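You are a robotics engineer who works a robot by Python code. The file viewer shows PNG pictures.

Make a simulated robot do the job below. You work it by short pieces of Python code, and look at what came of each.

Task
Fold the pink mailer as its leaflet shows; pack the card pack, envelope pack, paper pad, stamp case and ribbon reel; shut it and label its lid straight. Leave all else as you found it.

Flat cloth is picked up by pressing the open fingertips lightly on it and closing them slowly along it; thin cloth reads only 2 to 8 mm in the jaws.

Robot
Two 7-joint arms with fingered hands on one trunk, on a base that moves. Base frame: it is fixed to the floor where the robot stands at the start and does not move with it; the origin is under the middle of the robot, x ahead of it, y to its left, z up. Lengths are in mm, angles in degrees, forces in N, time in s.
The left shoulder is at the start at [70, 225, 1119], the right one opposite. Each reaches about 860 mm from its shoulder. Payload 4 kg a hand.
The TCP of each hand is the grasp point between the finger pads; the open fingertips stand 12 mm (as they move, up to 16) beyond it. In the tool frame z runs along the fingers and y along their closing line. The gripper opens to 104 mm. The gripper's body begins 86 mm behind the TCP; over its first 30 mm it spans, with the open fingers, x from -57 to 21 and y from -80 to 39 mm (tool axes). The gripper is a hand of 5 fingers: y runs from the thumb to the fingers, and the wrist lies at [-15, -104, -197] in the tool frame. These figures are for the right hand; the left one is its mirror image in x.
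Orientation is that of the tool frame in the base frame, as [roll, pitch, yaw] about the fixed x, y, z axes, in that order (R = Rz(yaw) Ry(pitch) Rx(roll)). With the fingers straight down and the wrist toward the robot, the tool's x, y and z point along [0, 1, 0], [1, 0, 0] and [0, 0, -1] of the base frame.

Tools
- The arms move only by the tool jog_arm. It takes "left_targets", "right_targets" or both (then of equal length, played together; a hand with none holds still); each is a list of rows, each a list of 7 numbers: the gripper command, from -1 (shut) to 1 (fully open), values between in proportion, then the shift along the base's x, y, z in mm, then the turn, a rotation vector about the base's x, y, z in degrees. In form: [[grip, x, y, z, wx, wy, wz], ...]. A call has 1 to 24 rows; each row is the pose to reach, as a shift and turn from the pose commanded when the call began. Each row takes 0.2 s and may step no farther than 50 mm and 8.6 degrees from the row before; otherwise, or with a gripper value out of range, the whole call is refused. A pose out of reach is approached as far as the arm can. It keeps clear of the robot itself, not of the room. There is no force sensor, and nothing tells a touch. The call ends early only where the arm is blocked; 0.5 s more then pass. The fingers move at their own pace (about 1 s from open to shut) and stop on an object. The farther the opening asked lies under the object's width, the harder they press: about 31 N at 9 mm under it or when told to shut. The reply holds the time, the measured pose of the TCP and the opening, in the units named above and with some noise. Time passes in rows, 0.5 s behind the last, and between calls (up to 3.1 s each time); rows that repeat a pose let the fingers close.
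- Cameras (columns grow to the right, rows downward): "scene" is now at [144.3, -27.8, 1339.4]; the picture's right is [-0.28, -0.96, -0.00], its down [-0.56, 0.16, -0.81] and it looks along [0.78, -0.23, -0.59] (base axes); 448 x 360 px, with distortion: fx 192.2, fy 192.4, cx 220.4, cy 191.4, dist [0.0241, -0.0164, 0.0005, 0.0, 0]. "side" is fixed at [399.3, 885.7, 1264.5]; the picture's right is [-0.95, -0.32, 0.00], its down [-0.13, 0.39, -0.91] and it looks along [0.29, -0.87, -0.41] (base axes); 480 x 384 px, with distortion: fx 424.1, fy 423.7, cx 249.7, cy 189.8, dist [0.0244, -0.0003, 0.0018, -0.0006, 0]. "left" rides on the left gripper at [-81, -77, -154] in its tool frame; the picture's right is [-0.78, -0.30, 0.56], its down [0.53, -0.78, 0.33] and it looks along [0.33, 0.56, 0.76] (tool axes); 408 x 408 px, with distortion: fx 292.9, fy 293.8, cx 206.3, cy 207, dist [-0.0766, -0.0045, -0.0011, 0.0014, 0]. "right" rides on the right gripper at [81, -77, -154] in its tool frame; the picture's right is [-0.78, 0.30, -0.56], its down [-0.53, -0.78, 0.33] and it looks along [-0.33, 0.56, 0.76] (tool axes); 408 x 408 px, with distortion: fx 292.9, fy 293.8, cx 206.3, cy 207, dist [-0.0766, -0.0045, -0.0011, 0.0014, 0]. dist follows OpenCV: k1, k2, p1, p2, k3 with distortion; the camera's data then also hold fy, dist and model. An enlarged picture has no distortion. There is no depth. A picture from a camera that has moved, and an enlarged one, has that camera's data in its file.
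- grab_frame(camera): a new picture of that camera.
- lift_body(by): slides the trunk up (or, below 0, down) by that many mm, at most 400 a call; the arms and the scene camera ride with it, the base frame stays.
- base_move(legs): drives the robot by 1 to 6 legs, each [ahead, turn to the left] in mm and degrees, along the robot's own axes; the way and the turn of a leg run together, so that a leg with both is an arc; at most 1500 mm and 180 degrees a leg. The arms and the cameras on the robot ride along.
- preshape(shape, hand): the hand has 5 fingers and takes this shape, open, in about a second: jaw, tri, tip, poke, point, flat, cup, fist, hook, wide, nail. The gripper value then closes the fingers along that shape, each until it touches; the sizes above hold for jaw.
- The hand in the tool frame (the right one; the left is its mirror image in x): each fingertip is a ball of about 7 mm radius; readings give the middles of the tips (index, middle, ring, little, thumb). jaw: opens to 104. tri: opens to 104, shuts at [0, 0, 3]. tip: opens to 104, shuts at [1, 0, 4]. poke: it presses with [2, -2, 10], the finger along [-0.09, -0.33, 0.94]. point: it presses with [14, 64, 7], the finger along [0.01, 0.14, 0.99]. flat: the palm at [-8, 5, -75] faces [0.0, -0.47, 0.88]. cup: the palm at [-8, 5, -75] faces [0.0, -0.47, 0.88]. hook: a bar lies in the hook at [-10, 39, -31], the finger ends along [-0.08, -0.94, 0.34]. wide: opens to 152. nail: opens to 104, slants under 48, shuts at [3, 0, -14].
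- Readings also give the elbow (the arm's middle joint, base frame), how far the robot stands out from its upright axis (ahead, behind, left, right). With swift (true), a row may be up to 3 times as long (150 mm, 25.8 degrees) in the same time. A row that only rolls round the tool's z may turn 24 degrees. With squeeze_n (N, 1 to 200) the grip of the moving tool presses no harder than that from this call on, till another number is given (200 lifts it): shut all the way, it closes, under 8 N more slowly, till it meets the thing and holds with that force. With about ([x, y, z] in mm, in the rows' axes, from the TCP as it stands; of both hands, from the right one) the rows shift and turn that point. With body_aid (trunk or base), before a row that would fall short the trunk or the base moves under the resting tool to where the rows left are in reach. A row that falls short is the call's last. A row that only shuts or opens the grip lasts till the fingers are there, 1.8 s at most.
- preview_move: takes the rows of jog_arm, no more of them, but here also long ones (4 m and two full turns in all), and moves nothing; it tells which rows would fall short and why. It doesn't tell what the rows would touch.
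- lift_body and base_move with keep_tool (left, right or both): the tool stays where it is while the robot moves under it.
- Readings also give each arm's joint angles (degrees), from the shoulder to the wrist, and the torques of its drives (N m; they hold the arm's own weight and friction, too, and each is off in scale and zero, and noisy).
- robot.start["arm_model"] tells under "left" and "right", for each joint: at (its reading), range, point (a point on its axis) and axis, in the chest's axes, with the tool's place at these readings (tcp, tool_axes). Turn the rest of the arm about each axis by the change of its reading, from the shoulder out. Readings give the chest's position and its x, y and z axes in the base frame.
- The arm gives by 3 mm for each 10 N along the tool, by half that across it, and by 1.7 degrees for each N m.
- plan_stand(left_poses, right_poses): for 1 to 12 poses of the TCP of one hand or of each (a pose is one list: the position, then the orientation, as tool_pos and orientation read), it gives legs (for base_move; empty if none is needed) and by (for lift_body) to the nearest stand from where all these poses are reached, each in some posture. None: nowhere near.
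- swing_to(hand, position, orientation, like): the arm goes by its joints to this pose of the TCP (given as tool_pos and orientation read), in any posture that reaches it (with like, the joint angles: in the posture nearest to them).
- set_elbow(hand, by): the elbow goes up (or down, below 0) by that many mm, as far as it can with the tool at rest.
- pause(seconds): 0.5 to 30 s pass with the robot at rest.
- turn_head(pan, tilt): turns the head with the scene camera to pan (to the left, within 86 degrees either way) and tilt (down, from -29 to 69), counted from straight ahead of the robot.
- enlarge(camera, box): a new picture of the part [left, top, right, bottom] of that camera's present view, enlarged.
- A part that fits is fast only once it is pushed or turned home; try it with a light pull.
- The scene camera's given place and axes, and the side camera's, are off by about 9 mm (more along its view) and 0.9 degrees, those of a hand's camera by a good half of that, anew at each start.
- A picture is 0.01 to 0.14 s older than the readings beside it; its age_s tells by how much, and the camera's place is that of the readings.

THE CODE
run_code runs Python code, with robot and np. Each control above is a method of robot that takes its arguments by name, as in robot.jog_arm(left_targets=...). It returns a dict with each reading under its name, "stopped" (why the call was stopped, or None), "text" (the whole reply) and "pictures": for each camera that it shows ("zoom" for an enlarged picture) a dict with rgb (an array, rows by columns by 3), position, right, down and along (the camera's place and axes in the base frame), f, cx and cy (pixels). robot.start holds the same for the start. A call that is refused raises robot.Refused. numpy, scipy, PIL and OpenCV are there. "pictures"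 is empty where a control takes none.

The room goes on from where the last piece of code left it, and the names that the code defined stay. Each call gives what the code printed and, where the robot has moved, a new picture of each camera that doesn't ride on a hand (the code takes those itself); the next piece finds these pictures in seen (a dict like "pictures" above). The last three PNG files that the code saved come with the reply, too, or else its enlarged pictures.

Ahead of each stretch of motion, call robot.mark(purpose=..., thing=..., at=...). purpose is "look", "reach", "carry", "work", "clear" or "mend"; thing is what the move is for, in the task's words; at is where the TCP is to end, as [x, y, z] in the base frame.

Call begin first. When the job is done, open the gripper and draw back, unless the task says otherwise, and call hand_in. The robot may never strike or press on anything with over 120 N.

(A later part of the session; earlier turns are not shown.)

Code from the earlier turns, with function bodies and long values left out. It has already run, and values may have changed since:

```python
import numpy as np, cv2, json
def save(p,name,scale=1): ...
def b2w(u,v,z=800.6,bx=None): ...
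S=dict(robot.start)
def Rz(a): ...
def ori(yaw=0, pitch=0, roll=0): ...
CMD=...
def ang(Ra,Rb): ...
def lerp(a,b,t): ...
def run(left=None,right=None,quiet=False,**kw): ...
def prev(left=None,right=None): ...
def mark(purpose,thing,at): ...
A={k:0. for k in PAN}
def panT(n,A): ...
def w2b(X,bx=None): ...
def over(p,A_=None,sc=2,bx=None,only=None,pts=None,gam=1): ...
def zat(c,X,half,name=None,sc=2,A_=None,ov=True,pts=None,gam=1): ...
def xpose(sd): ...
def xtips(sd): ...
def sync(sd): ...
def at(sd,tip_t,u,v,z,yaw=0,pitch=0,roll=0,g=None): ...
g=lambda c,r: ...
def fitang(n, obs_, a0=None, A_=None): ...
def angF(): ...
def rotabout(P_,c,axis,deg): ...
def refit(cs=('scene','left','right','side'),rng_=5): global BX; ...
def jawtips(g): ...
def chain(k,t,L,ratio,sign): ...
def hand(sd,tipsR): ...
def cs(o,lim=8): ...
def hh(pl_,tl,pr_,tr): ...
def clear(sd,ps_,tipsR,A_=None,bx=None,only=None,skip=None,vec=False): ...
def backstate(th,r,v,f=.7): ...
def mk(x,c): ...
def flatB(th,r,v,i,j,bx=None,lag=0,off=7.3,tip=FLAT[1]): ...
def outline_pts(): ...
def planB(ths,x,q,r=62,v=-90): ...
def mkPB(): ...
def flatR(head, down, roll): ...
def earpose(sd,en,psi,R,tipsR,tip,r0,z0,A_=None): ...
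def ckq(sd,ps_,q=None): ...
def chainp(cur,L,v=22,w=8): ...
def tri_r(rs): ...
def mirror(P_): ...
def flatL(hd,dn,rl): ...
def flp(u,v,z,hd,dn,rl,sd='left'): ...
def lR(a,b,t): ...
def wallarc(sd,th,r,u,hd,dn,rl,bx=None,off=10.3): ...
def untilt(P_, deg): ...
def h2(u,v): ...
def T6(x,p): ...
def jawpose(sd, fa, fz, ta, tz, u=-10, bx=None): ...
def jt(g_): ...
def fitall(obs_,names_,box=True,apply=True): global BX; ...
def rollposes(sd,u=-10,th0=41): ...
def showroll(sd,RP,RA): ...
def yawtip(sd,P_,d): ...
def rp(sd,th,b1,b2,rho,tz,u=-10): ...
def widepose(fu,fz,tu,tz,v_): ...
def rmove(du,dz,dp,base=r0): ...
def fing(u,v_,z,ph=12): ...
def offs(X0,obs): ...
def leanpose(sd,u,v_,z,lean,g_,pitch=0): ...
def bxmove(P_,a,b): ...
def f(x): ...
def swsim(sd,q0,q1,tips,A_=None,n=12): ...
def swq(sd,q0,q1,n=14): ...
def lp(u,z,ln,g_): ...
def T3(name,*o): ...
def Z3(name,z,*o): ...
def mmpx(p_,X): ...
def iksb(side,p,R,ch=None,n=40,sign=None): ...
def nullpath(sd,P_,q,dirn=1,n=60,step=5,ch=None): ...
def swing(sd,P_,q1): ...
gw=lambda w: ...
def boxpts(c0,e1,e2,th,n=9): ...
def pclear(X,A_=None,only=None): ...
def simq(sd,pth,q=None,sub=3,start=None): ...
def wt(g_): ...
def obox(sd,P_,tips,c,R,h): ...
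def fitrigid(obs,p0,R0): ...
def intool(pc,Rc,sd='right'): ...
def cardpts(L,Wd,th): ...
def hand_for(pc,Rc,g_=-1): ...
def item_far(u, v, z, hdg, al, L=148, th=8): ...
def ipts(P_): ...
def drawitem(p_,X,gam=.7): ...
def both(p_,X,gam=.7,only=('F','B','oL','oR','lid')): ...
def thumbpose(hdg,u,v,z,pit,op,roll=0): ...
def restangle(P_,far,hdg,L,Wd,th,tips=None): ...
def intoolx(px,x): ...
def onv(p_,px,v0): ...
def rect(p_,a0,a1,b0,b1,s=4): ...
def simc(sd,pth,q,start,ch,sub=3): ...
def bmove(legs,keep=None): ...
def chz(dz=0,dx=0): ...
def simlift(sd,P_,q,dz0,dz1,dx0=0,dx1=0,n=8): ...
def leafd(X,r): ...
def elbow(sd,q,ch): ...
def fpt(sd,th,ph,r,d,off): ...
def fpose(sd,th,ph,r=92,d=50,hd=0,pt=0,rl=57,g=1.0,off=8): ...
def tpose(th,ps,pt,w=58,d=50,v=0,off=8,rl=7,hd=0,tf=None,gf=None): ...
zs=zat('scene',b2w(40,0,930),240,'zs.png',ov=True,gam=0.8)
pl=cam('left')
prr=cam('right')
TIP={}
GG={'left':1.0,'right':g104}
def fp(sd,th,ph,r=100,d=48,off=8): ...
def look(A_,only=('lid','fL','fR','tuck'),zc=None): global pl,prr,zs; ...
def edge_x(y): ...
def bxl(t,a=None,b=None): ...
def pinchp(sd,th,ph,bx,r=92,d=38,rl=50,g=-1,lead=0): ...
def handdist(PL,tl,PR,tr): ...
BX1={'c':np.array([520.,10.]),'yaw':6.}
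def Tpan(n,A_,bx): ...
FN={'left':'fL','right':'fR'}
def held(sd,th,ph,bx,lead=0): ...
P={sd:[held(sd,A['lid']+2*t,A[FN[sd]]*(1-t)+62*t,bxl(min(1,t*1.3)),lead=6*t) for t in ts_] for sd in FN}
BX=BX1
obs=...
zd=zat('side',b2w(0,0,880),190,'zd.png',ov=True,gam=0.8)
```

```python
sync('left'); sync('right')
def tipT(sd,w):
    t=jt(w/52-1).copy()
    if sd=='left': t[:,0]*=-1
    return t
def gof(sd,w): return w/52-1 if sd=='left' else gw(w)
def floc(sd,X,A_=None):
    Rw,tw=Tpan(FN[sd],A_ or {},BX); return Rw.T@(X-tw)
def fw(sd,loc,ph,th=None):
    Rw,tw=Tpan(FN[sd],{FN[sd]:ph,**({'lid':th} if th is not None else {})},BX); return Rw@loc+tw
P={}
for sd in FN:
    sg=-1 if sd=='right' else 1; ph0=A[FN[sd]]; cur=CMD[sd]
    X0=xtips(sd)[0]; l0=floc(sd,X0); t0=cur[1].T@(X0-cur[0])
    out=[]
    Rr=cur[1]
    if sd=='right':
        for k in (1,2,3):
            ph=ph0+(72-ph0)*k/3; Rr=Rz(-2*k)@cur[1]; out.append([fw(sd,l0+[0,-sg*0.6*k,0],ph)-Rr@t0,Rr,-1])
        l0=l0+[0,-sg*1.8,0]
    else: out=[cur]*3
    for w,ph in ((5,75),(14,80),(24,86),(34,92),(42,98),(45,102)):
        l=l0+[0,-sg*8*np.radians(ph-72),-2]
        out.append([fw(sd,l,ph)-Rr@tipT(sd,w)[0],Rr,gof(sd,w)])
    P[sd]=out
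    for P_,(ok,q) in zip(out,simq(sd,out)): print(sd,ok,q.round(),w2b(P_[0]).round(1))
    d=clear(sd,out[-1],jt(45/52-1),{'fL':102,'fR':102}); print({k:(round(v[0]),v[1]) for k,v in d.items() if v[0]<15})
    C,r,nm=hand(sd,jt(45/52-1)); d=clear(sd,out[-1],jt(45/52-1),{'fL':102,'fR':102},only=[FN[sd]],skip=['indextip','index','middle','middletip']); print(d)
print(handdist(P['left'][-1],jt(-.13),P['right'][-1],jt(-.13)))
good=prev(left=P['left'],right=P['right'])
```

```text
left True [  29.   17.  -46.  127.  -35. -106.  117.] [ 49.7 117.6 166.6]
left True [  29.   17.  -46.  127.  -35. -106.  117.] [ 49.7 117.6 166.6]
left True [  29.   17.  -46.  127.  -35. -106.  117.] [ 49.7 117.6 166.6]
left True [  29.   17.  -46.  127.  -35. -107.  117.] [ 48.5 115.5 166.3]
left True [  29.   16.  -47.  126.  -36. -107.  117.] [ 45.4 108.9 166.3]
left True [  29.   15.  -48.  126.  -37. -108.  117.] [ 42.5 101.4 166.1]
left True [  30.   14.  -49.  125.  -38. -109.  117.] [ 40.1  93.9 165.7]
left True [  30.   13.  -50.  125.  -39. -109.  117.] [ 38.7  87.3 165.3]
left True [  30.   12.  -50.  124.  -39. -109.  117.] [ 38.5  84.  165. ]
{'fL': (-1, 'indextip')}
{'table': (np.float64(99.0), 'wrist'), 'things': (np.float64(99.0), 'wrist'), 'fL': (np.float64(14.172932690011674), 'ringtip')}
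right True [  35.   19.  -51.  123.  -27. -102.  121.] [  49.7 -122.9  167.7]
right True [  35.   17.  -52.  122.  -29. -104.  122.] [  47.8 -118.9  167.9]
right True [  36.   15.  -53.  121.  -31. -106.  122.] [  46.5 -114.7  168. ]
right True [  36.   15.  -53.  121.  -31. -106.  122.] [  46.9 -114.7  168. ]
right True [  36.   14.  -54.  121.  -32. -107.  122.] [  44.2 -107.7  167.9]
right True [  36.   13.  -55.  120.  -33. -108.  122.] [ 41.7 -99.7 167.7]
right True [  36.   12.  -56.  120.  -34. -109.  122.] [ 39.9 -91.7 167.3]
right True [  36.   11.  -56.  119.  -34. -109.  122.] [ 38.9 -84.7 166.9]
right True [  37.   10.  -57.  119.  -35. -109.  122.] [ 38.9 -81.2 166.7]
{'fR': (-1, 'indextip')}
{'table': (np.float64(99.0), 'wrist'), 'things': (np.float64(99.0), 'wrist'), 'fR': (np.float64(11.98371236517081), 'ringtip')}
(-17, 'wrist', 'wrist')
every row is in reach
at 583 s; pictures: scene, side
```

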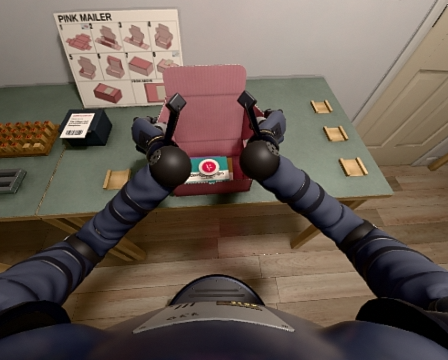

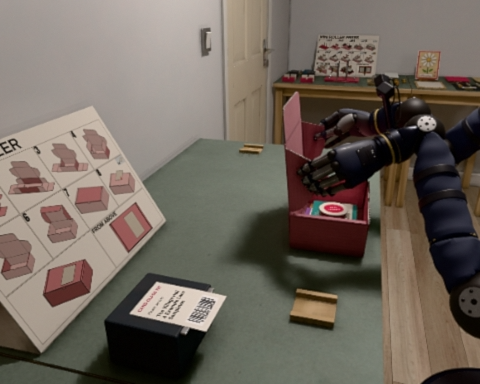

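```python
RB=Rz(BX['yaw'])
P={}
for sd in FN:
    sg=-1 if sd=='right' else 1; ph0=A[FN[sd]]; cur=CMD[sd]
    X0=xtips(sd)[0]; l0=floc(sd,X0); t0=cur[1].T@(X0-cur[0])
    out=[]; Rr=cur[1]
    for k in (1,2,3,4):
        ph=ph0+(78-ph0)*k/4; Rr=Rz(-1.5*k if sd=='right' else 0)@cur[1]
        l=l0+[0,-sg*8*np.radians(ph-ph0-(1.5*k if sd=='right' else 0))*0.5,0]
        out.append([fw(sd,l,ph)-Rr@t0,Rr,-1])
    l0=l; Rend=RB@ori(-sg*5,0,-sg*50); lend=np.array([250,sg*(105.5+54),-11.])
    for w,ph,s_,fr in ((8,73,0,0),(24,62,0,.06),(42,50,0.03,.16),(60,38,.15,.27),(78,30,.4,.38),(94,27,.65,.49),(104,26,.85,.6),(104,26,1,.7),(104,26,1,.8),(104,26,1,.9),(104,26,1,1)):
        l=(l0+[0,0,-2])*(1-s_)+lend*s_; R_=lerp([np.zeros(3),Rr,0],[np.zeros(3),Rend,0],fr)[1]
        out.append([fw(sd,l,ph)-R_@tipT(sd,w)[0],R_,gof(sd,w)])
    P[sd]=out
    for i,(P_,(ok,q)) in enumerate(zip(out,simq(sd,out))):
        w=52*(P_[2]+1) if sd=='left' else 76*(P_[2]+1)
        d=clear(sd,P_,jt(max(w,3)/52-1),{'fL':40,'fR':40}) if i>6 else {}
        print(sd,ok,q.round(),w2b(P_[0]).round(),round(ang(P_[1],out[i-1][1]),1),{k:(round(v[0]),v[1]) for k,v in d.items() if v[0]<15})
print([handdist(a,jt(max(a[2],-1)),b,jt(max(a[2],-1)))[0] for a,b in zip(P['left'],P['right'])])
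good=prev(left=P['left'],right=P['right'])
```

```text
left True [  29.   17.  -46.  127.  -35. -106.  117.] [ 49. 117. 167.] 73.1 {}
left True [  29.   17.  -46.  127.  -35. -107.  117.] [ 49. 116. 167.] 0.0 {}
left True [  29.   17.  -46.  127.  -35. -107.  117.] [ 49. 115. 167.] 0.0 {}
left True [  29.   17.  -46.  126.  -35. -107.  117.] [ 49. 114. 167.] 0.0 {}
left True [  29.   17.  -46.  127.  -35. -107.  117.] [ 48. 115. 166.] 0.0 {}
left True [  28.   19.  -45.  129.  -31. -104.  115.] [ 47. 114. 166.] 4.4 {}
left True [ 27.  23. -42. 132. -23. -98. 113.] [ 44. 114. 165.] 7.3 {}
left True [ 25.  29. -38. 135. -12. -92. 111.] [ 40. 117. 165.] 8.0 {'fL': (-2, 'index')}
left True [ 24.  35. -34. 137.  -1. -85. 108.] [ 34. 122. 165.] 8.0 {'fL': (6, 'index')}
left True [ 22.  42. -29. 138.  11. -76. 105.] [ 25. 128. 166.] 8.0 {'fL': (10, 'indextip')}
left True [ 20.  49. -25. 137.  23. -67. 100.] [ 17. 137. 167.] 8.0 {'fL': (12, 'indextip')}
left True [ 20.  56. -22. 134.  36. -58.  94.] [ 14. 147. 169.] 7.3 {'fL': (13, 'indextip')}
left True [ 21.  62. -23. 130.  50. -50.  84.] [ 13. 155. 170.] 7.3 {'fL': (13, 'indextip')}
left True [ 24.  66. -25. 125.  66. -44.  70.] [ 13. 162. 171.] 7.3 {'fL': (13, 'indextip')}
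left True [ 28.  66. -26. 120.  82. -45.  54.] [ 14. 169. 172.] 7.3 {'fL': (13, 'indextip')}
right True [  35.   19.  -51.  123.  -26. -101.  121.] [  49. -123.  168.] 74.7 {}
right True [  35.   18.  -52.  123.  -28. -103.  121.] [  47. -119.  168.] 1.5 {}
right True [  36.   16.  -53.  122.  -30. -105.  122.] [  46. -116.  168.] 1.5 {}
right True [  36.   15.  -54.  121.  -32. -107.  122.] [  45. -111.  168.] 1.5 {}
right True [  36.   15.  -53.  121.  -31. -106.  122.] [  46. -115.  168.] 0.0 {}
right True [  35.   18.  -52.  123.  -27. -103.  121.] [  45. -114.  167.] 4.8 {}
right True [ 34.  22. -49. 127. -19. -96. 118.] [  43. -114.  167.] 7.9 {}
right True [ 33.  28. -46. 129.  -9. -89. 115.] [  40. -117.  166.] 8.7 {'fR': (-4, 'index')}
right True [ 33.  35. -43. 131.   2. -80. 111.] [  34. -121.  166.] 8.7 {'fR': (5, 'index')}
right True [ 33.  42. -40. 131.  14. -71. 107.] [  26. -127.  166.] 8.7 {'fR': (10, 'index')}
right True [ 33.  49. -38. 130.  27. -61. 100.] [  18. -135.  167.] 8.7 {'fR': (12, 'indextip')}
right True [ 36.  55. -38. 126.  42. -51.  90.] [  15. -145.  169.] 7.9 {'fR': (13, 'indextip')}
right True [ 39.  59. -40. 122.  58. -45.  76.] [  13. -153.  170.] 7.9 {'fR': (13, 'indextip')}
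right True [ 43.  60. -42. 116.  76. -43.  58.] [  13. -161.  171.] 7.9 {'fR': (13, 'indextip')}
right True [ 45.  58. -42. 109.  91. -48.  41.] [  14. -169.  172.] 7.9 {'fR': (13, 'indextip')}
[73, 64, 54, 44, 48, 70, 100, 139, 160, 176, 203, 239, 269, 301, 302]
every row is in reach
at 583 s; pictures: scene, side
```

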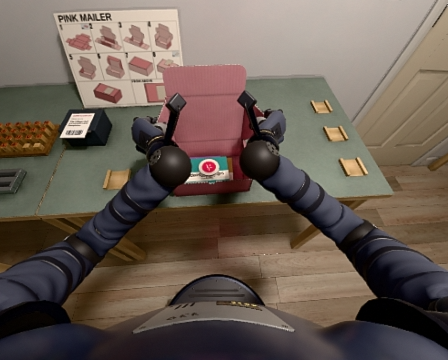

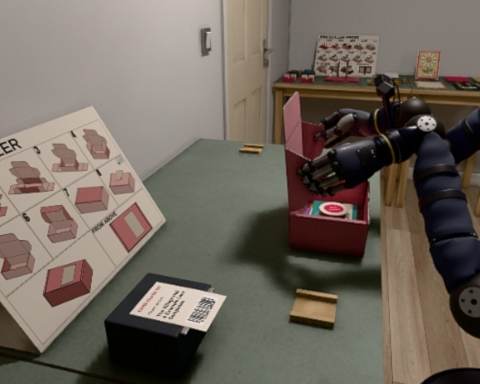

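```python
P={}
for sd in FN:
    sg=-1 if sd=='right' else 1; ph0=A[FN[sd]]; cur=CMD[sd]
    X0=xtips(sd)[0]; l0=floc(sd,X0); t0=cur[1].T@(X0-cur[0])
    out=[]; Rr=cur[1]
    for k in (1,2,3,4):
        ph=ph0+(78-ph0)*k/4; Rr=Rz(-1.5*k if sd=='right' else 0)@cur[1]
        l=l0+[0,-sg*8*np.radians(ph-ph0-(1.5*k if sd=='right' else 0))*0.5,0]
        out.append([fw(sd,l,ph)-Rr@t0,Rr,-1])
    l0=l; Rend=RB@ori(-sg*5,0,-sg*50); lend=np.array([250,sg*(105.5+54),-11.])
    for w,ph,s_,fr in ((8,73,0,0),(24,62,0,.07),(42,50,0.03,.17),(60,38,.15,.275),(78,30,.4,.38),(94,27,.65,.485),(104,26,.85,.59),(104,26,1,.695),(104,26,1,.8),(104,26,1,.9),(104,26,1,1)):
        l=(l0+[0,0,-2])*(1-s_)+lend*s_; R_=lerp([np.zeros(3),Rr,0],[np.zeros(3),Rend,0],fr)[1]
        out.append([fw(sd,l,ph)-R_@tipT(sd,w)[0],R_,gof(sd,w)])
    P[sd]=out
mark('work','pink mailer lid side flaps',P['right'][-1][0])
run(left=P['left'],right=P['right'])
look({'fL':40,'fR':40,'B':90,'lid':-3},only=('lid','fL','fR','tuck','F','base'))
```

```text
left t 586.4 pos [502.16 186.71 973.94] err(box) [ 1.13  1.36 -1.25] rot err [0.28 0.1  0.18] gap 101.2 q [ 22.  59. -15. 120.  79. -53.  52.]
right t 586.4 pos [ 532.57 -152.64  972.59] err(box) [ 4.36 -0.4  -2.6 ] rot err [-0.51  0.21 -0.11] gap 96.5 q [ 43.  56. -38. 108.  89. -51.  41.]
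at 588 s; pictures: scene, side, zl.png, zs.png
```

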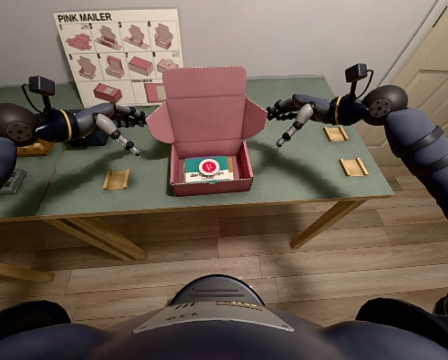

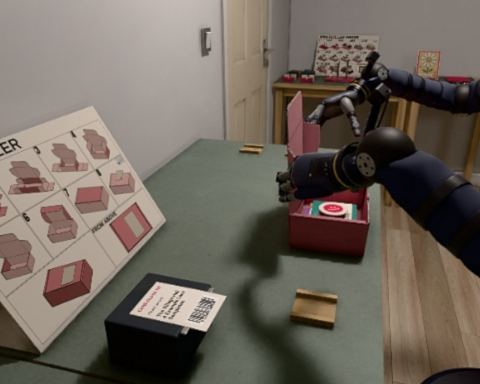

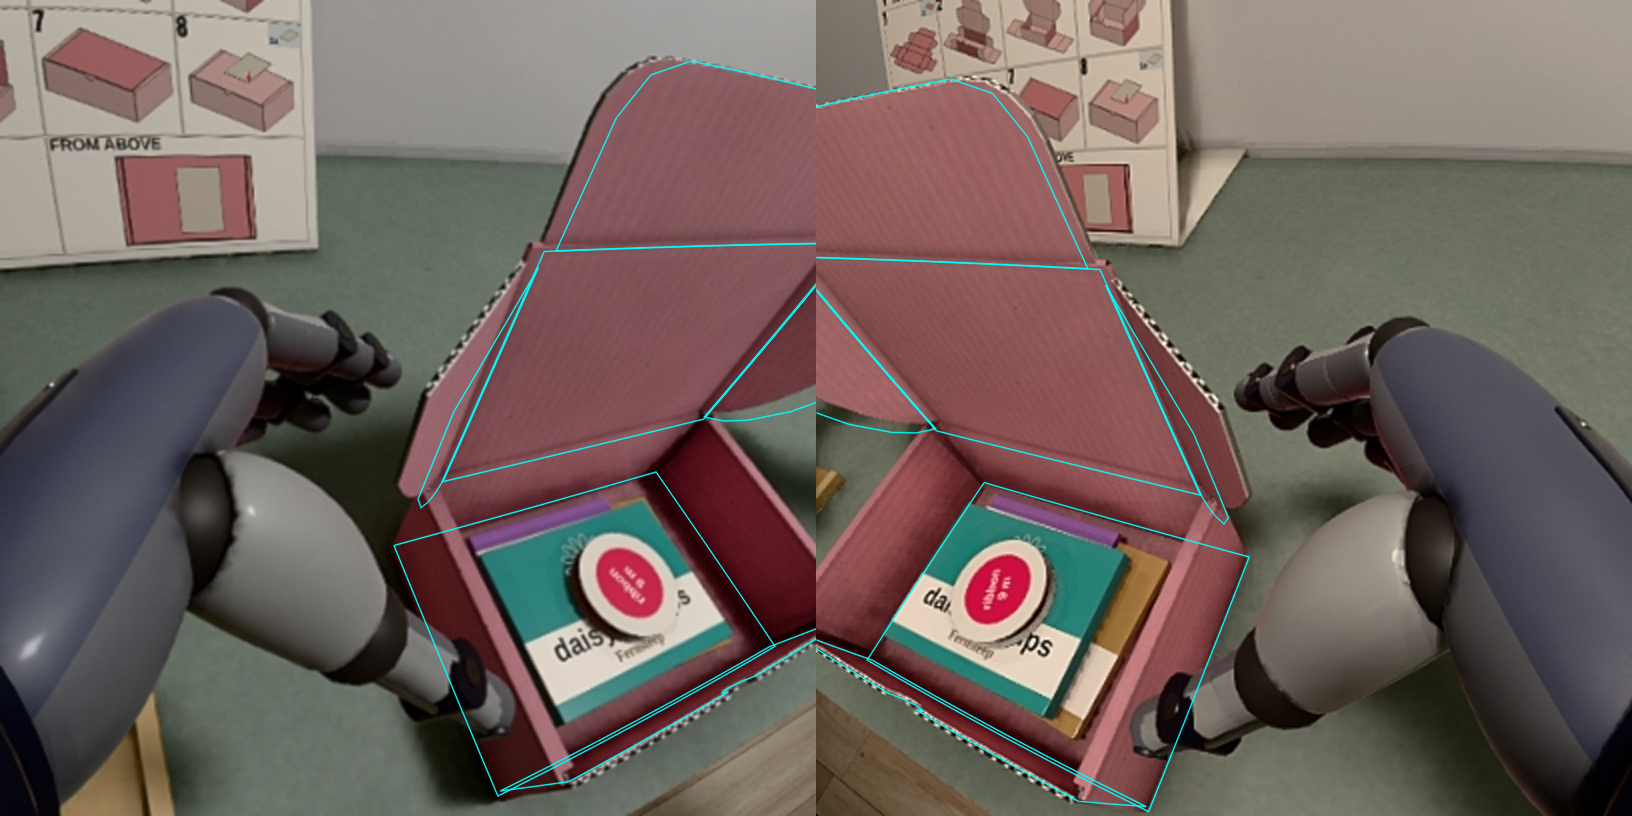

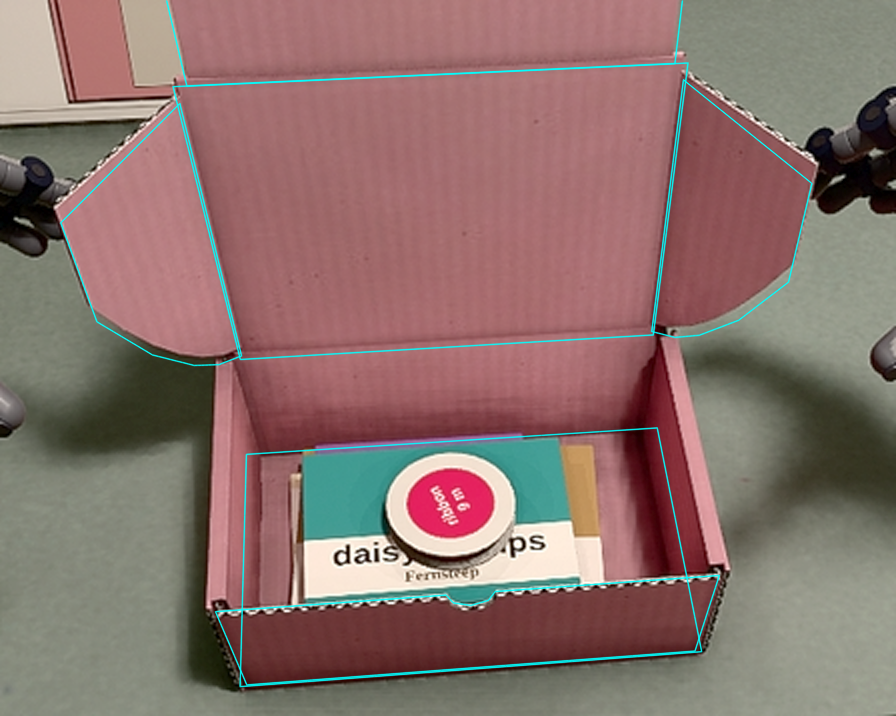

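```python
obs=[(zs,h2(174,78),'lid',[295.5,105.5]),(zs,h2(685,55),'lid',[295.5,-105.5]),(zs,h2(56,207),'fL',[265,171]),(zs,h2(816,166),'fR',[265,-171]),(zs,h2(90,305),'fL',[214,171]),(zs,h2(794,265),'fR',[214,-171]),
(zs,h2(238,354),'lid',[150,105.5]),(zs,h2(655,329),'lid',[150,-105.5]),(zs,h2(703,652),'base',[-76,-117,-3]),(zs,h2(238,688),'base',[-76,117,-3]),(zs,h2(471,606),'F',[-138.5,0,-1.5]),
(pl,h2(533,243),'lid',[295.5,105.5]),(pl,h2(425,396),'fL',[265,171]),(pl,h2(402,487),'fL',[214,171]),(pl,h2(440,479),'lid',[150,105.5]),(pl,h2(706,414),'lid',[150,-105.5]),(pl,h2(572,784),'F',[-149.5,113,-1.5]),
(prr,h2(1107-816,261),'lid',[295.5,-105.5]),(prr,h2(1219-816,412),'fR',[265,-171]),(prr,h2(1247-816,497),'fR',[214,-171]),(prr,h2(1202-816,492),'lid',[150,-105.5]),(prr,h2(934-816,426),'lid',[150,105.5]),(prr,h2(1077-816,801),'F',[-149.5,-113,-1.5])]
A.update({'fL':36,'fR':36,'B':89,'lid':-3})
fitall(obs,['lid','fL','fR','B','F'])
look(None,only=('lid','fL','fR','tuck','F','base','sL','sR'))
for sd in FN: print(sd,floc(sd,xtips(sd)[0]).round(1),floc(sd,xtips(sd)[1]).round(1),S[sd+'_fingertips'])
```

```text
BX [503.1  15.4   4.7] {'lid': np.float64(-4.4), 'fL': np.float64(34.8), 'fR': np.float64(33.5), 'B': np.float64(90.2), 'F': np.float64(85.0)} res [0.5 0.1 1.2 0.4 1.4 0.4 1.3 1.8 0.4 0.5 0.1 1.3 2.9 1.6 0.4 3.4 1.  0.4 0.9 0.5 0.5 2.6 0.8]
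left [249.9 155.8 -24.1] [236.3 163.8 -32.7] [[-7.0, 58.6, 3.6], [11.0, 59.2, 3.6], [27.6, 59.1, 0.0], [43.5, 57.9, -18.9], [0.7, -59.0, 1.9]]
right [ 247.  -155.7  -22.4] [ 234.6 -161.9  -31.9] [[5.8, 56.3, 3.4], [-10.8, 59.1, 3.5], [-28.8, 59.6, -0.4], [-42.2, 53.8, -17.0], [-0.5, -59.4, 1.3]]
at 592 s; pictures: zl.png, zs.png
```

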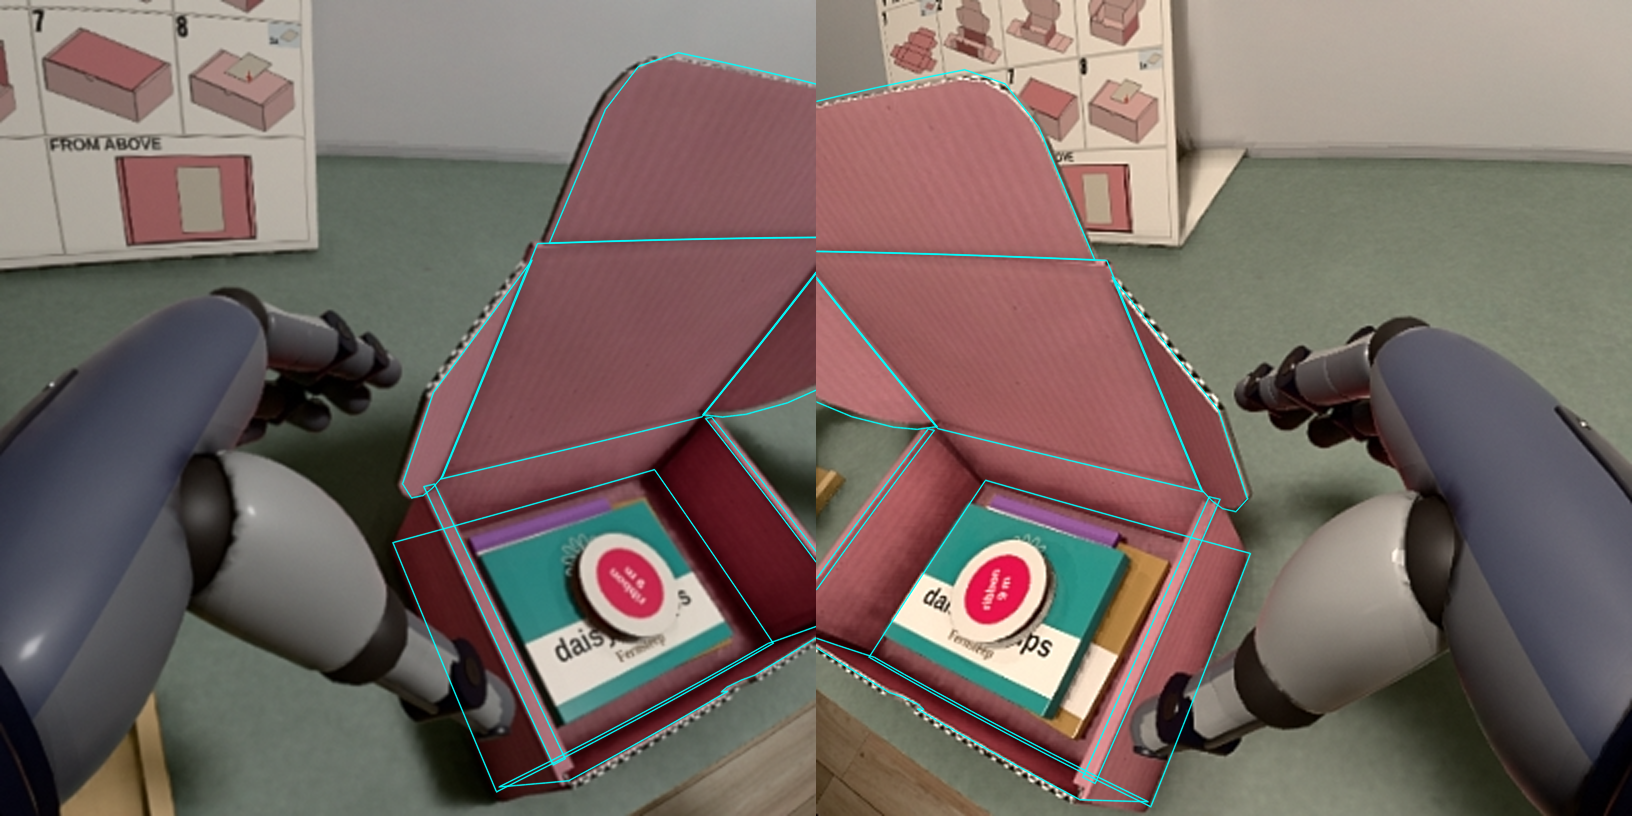

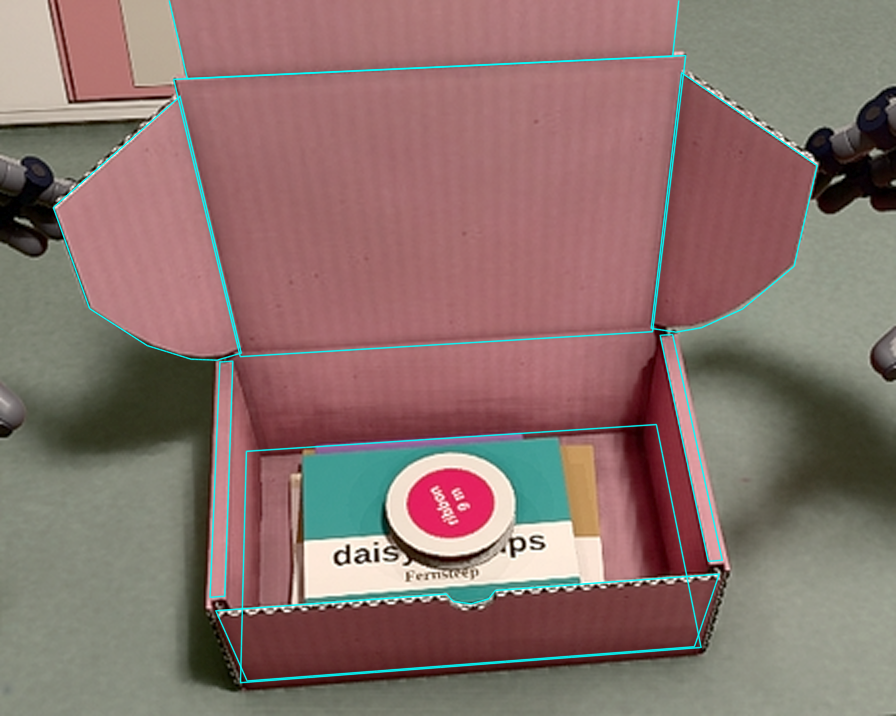

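```python
sync('left'); sync('right'); RB=Rz(BX['yaw'])
for sd in FN:
    p,R=xpose(sd); TIP[sd]=((xtips(sd)-p)@R)[0]
def fp(sd,th,ph,r=100,off=7.5,hd=5,d=None):
    sg=1 if sd=='right' else -1
    R=RB@ori(sg*hd,0,sg*50); d=d or 54-8*np.radians(ph-34)
    return [fpt(sd,th,ph,r,d,off)-R@TIP[sd],R,GG[sd]]
P={sd:[fp(sd,-4.4,34,off=12),fp(sd,-4,36)]+[fp(sd,t,f) for t,f in ((-2,42),(0,49),(1,57),(2,65))] for sd in FN}
mark('work','pink mailer lid side flaps',fp('right',2,93)[0])
if prev(left=P['left'],right=P['right']): run(left=P['left'],right=P['right'])
look({'fL':65,'fR':65,'lid':2},only=('lid','fL','fR','tuck','F','base'))
```

```text
every row is in reach
left t 596.9 pos [463.08 158.22 971.19] err(box) [ 0.25 -1.39 -1.11] rot err [-0.02 -0.12 -0.07] gap 104.1 q [ 16.  60. -14. 130.  72. -52.  61.]
right t 596.9 pos [ 488.22 -131.31  973.19] err(box) [-0.39  0.85  0.09] rot err [ 0.02 -0.31  0.21] gap 97.7 q [ 39.  61. -39. 119.  84. -46.  49.]
at 597 s; pictures: scene, side, zl.png, zs.png
```

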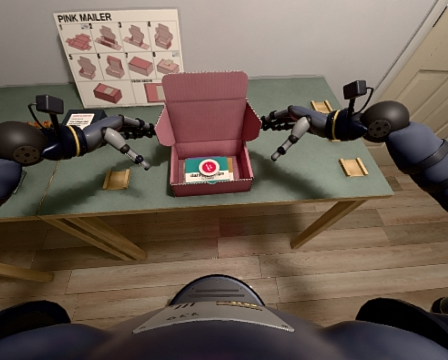

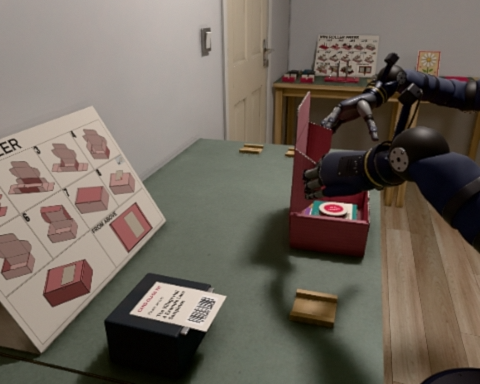

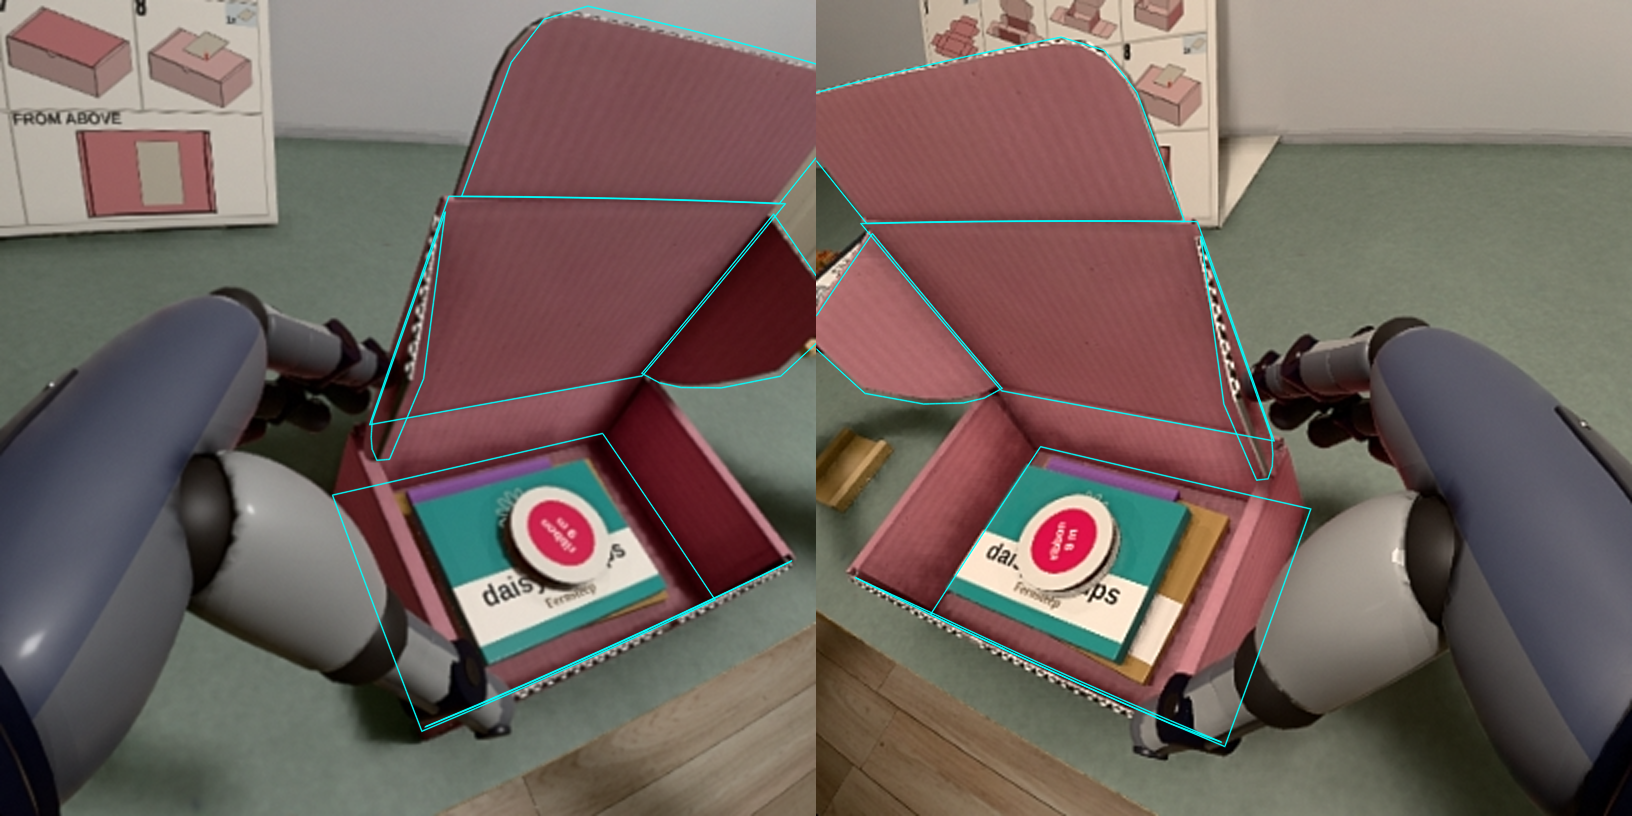

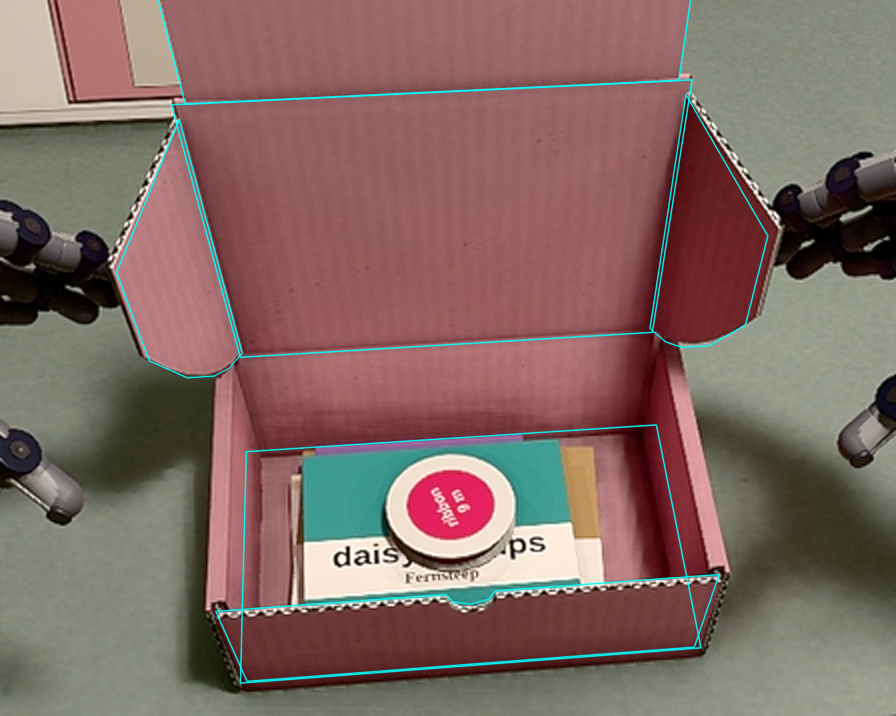

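```python
P={sd:[fp(sd,t,f) for t,f in ((3,73),(4,81),(6,89),(9,95),(13,98))] for sd in FN}
if prev(left=P['left'],right=P['right']): run(left=P['left'],right=P['right'])
look({'fL':94,'fR':94,'lid':13},only=('lid','fL','fR','tuck','F','sL','sR'))
```

```text
every row is in reach
left t 598.3 pos [444.63 130.72 960.45] err(box) [ 2.11 -0.79 -0.39] rot err [-0.   -0.24  0.12] gap 104.1 q [ 14.  57. -16. 134.  63. -52.  67.]
right t 598.3 pos [ 461.81 -106.53  959.24] err(box) [-2.22  1.18 -2.4 ] rot err [-0.07 -0.27  0.05] gap 97.7 q [ 37.  60. -40. 124.  76. -44.  57.]
at 598 s; pictures: scene, side, zl.png, zs.png
```

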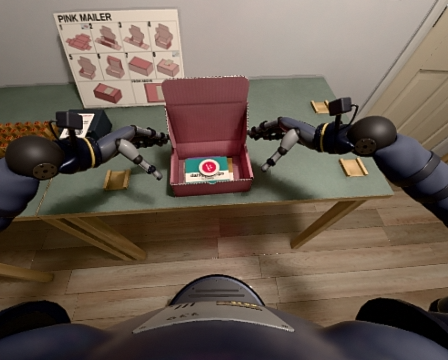

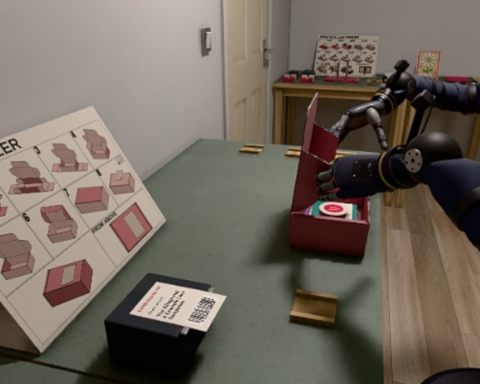

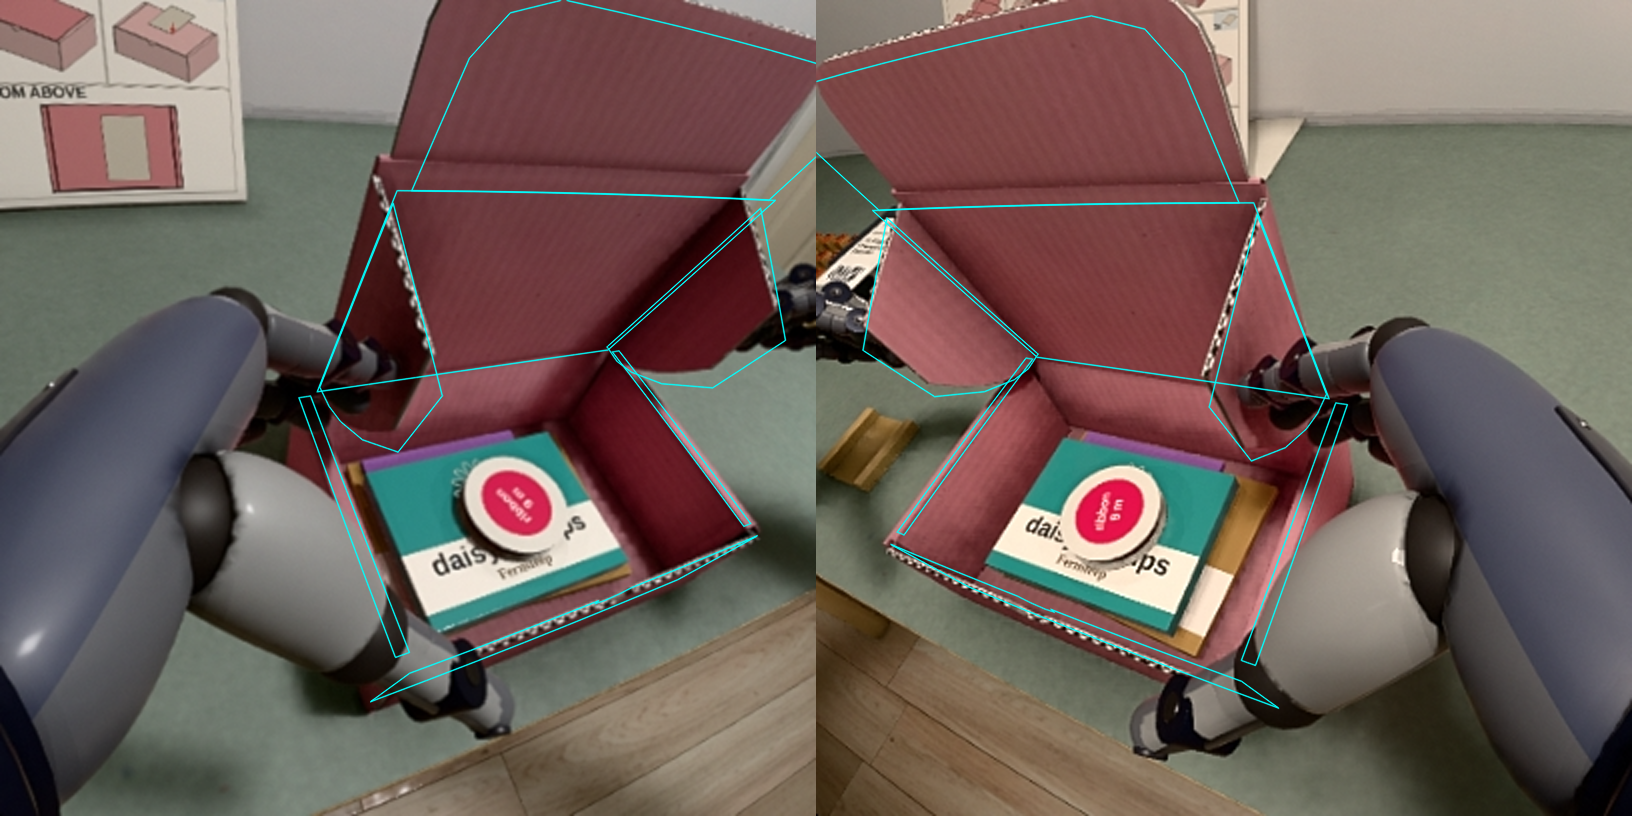

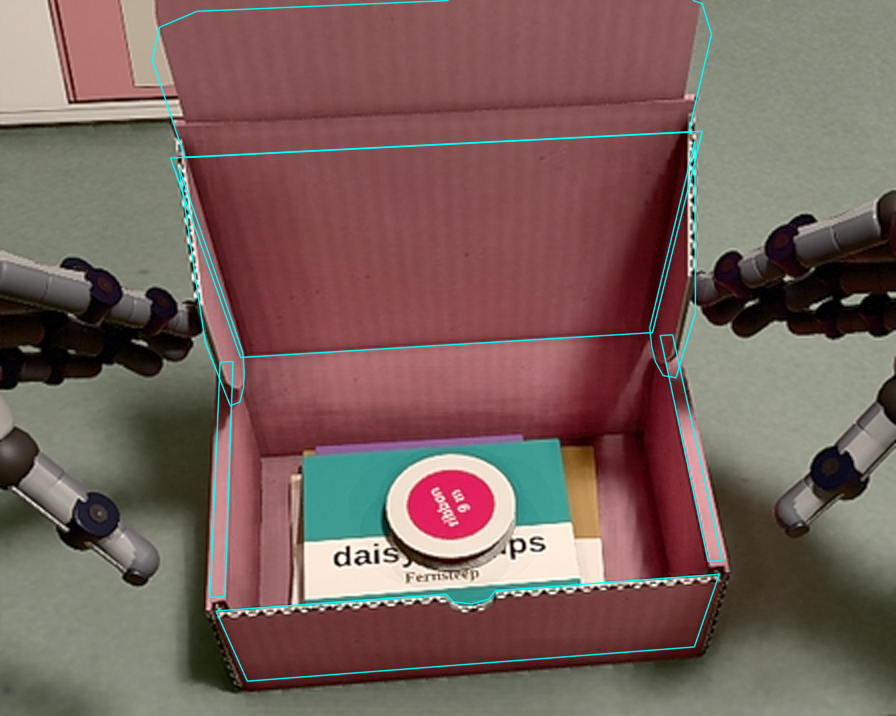

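```python
save(np.hstack([over(pl,only=[],gam=0.7),over(prr,only=[],gam=0.7)]),'zl.png')
obs=[(zs,h2(174,122),'lid',[295.5,105.5]),(zs,h2(694,96),'lid',[295.5,-105.5]),
(zs,h2(703,654),'base',[-76,-117,-3]),(zs,h2(238,690),'base',[-76,117,-3]),(zs,h2(471,607),'F',[-138.5,0,-1.5]),
(pl,h2(381,156),'lid',[295.5,105.5]),(pl,h2(431,354),'fL',[265,171,-1.5]),(pl,h2(397,431),'fL',[214,171,-1.5]),(pl,h2(748,174),'lid',[295.5,-105.5]),(pl,h2(777,310),'fR',[265,-171]),(pl,h2(608,348),'lid',[150,-105.5]),(pl,h2(757,537),'F',[-149.5,-113,-1.5]),
(prr,h2(1262-816,180),'lid',[295.5,-105.5]),(prr,h2(1206-816,378),'fR',[265,-171,-1.5]),(prr,h2(1247-816,447),'fR',[214,-171,-1.5]),(prr,h2(893-816,192),'lid',[295.5,105.5]),(prr,h2(868-816,330),'fL',[265,171]),(prr,h2(1038-816,357),'lid',[150,105.5]),(prr,h2(888-816,548),'F',[-149.5,113,-1.5])]
A.update({'fL':95,'fR':95,'lid':6})
fitall(obs,['lid','fL','fR','B'])
for sd in FN: print(sd,floc(sd,xtips(sd)[0]).round(1),floc(sd,xtips(sd)[1]).round(1),S[sd+'_fingertips'])
zl_=zat('left',xtips('left')[0],50,None); zr_=zat('right',xtips('right')[0],50,None)
save(np.hstack([over(zl_,only=['fL'],gam=0.6,pts=xtips('left')),over(zr_,only=['fR'],gam=0.6,pts=xtips('right'))]),'z2.png')
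```

```text
BX [502.5  15.5   4.7] {'lid': np.float64(8.1), 'fL': np.float64(94.7), 'fR': np.float64(96.6), 'B': np.float64(89.4)} res [2.6 2.2 0.5 0.6 0.3 1.2 1.3 0.9 5.5 1.4 0.9 1.2 3.2 4.3 3.8 2.8 3.7 1.  0.5]
left [244.5 159.3  -7.7] [230.7 158.5 -19.2] [[-7.0, 58.6, 3.6], [11.0, 59.2, 3.6], [27.6, 59.1, 0.0], [43.5, 57.9, -18.9], [0.7, -59.0, 1.9]]
right [ 242.7 -161.6   -9. ] [ 230.  -160.4  -19.8] [[5.9, 58.5, 3.8], [-10.8, 59.1, 3.5], [-28.8, 59.6, -0.4], [-42.5, 56.4, -17.7], [-0.5, -59.4, 1.3]]
at 598 s; pictures: zl.png, z2.png
```

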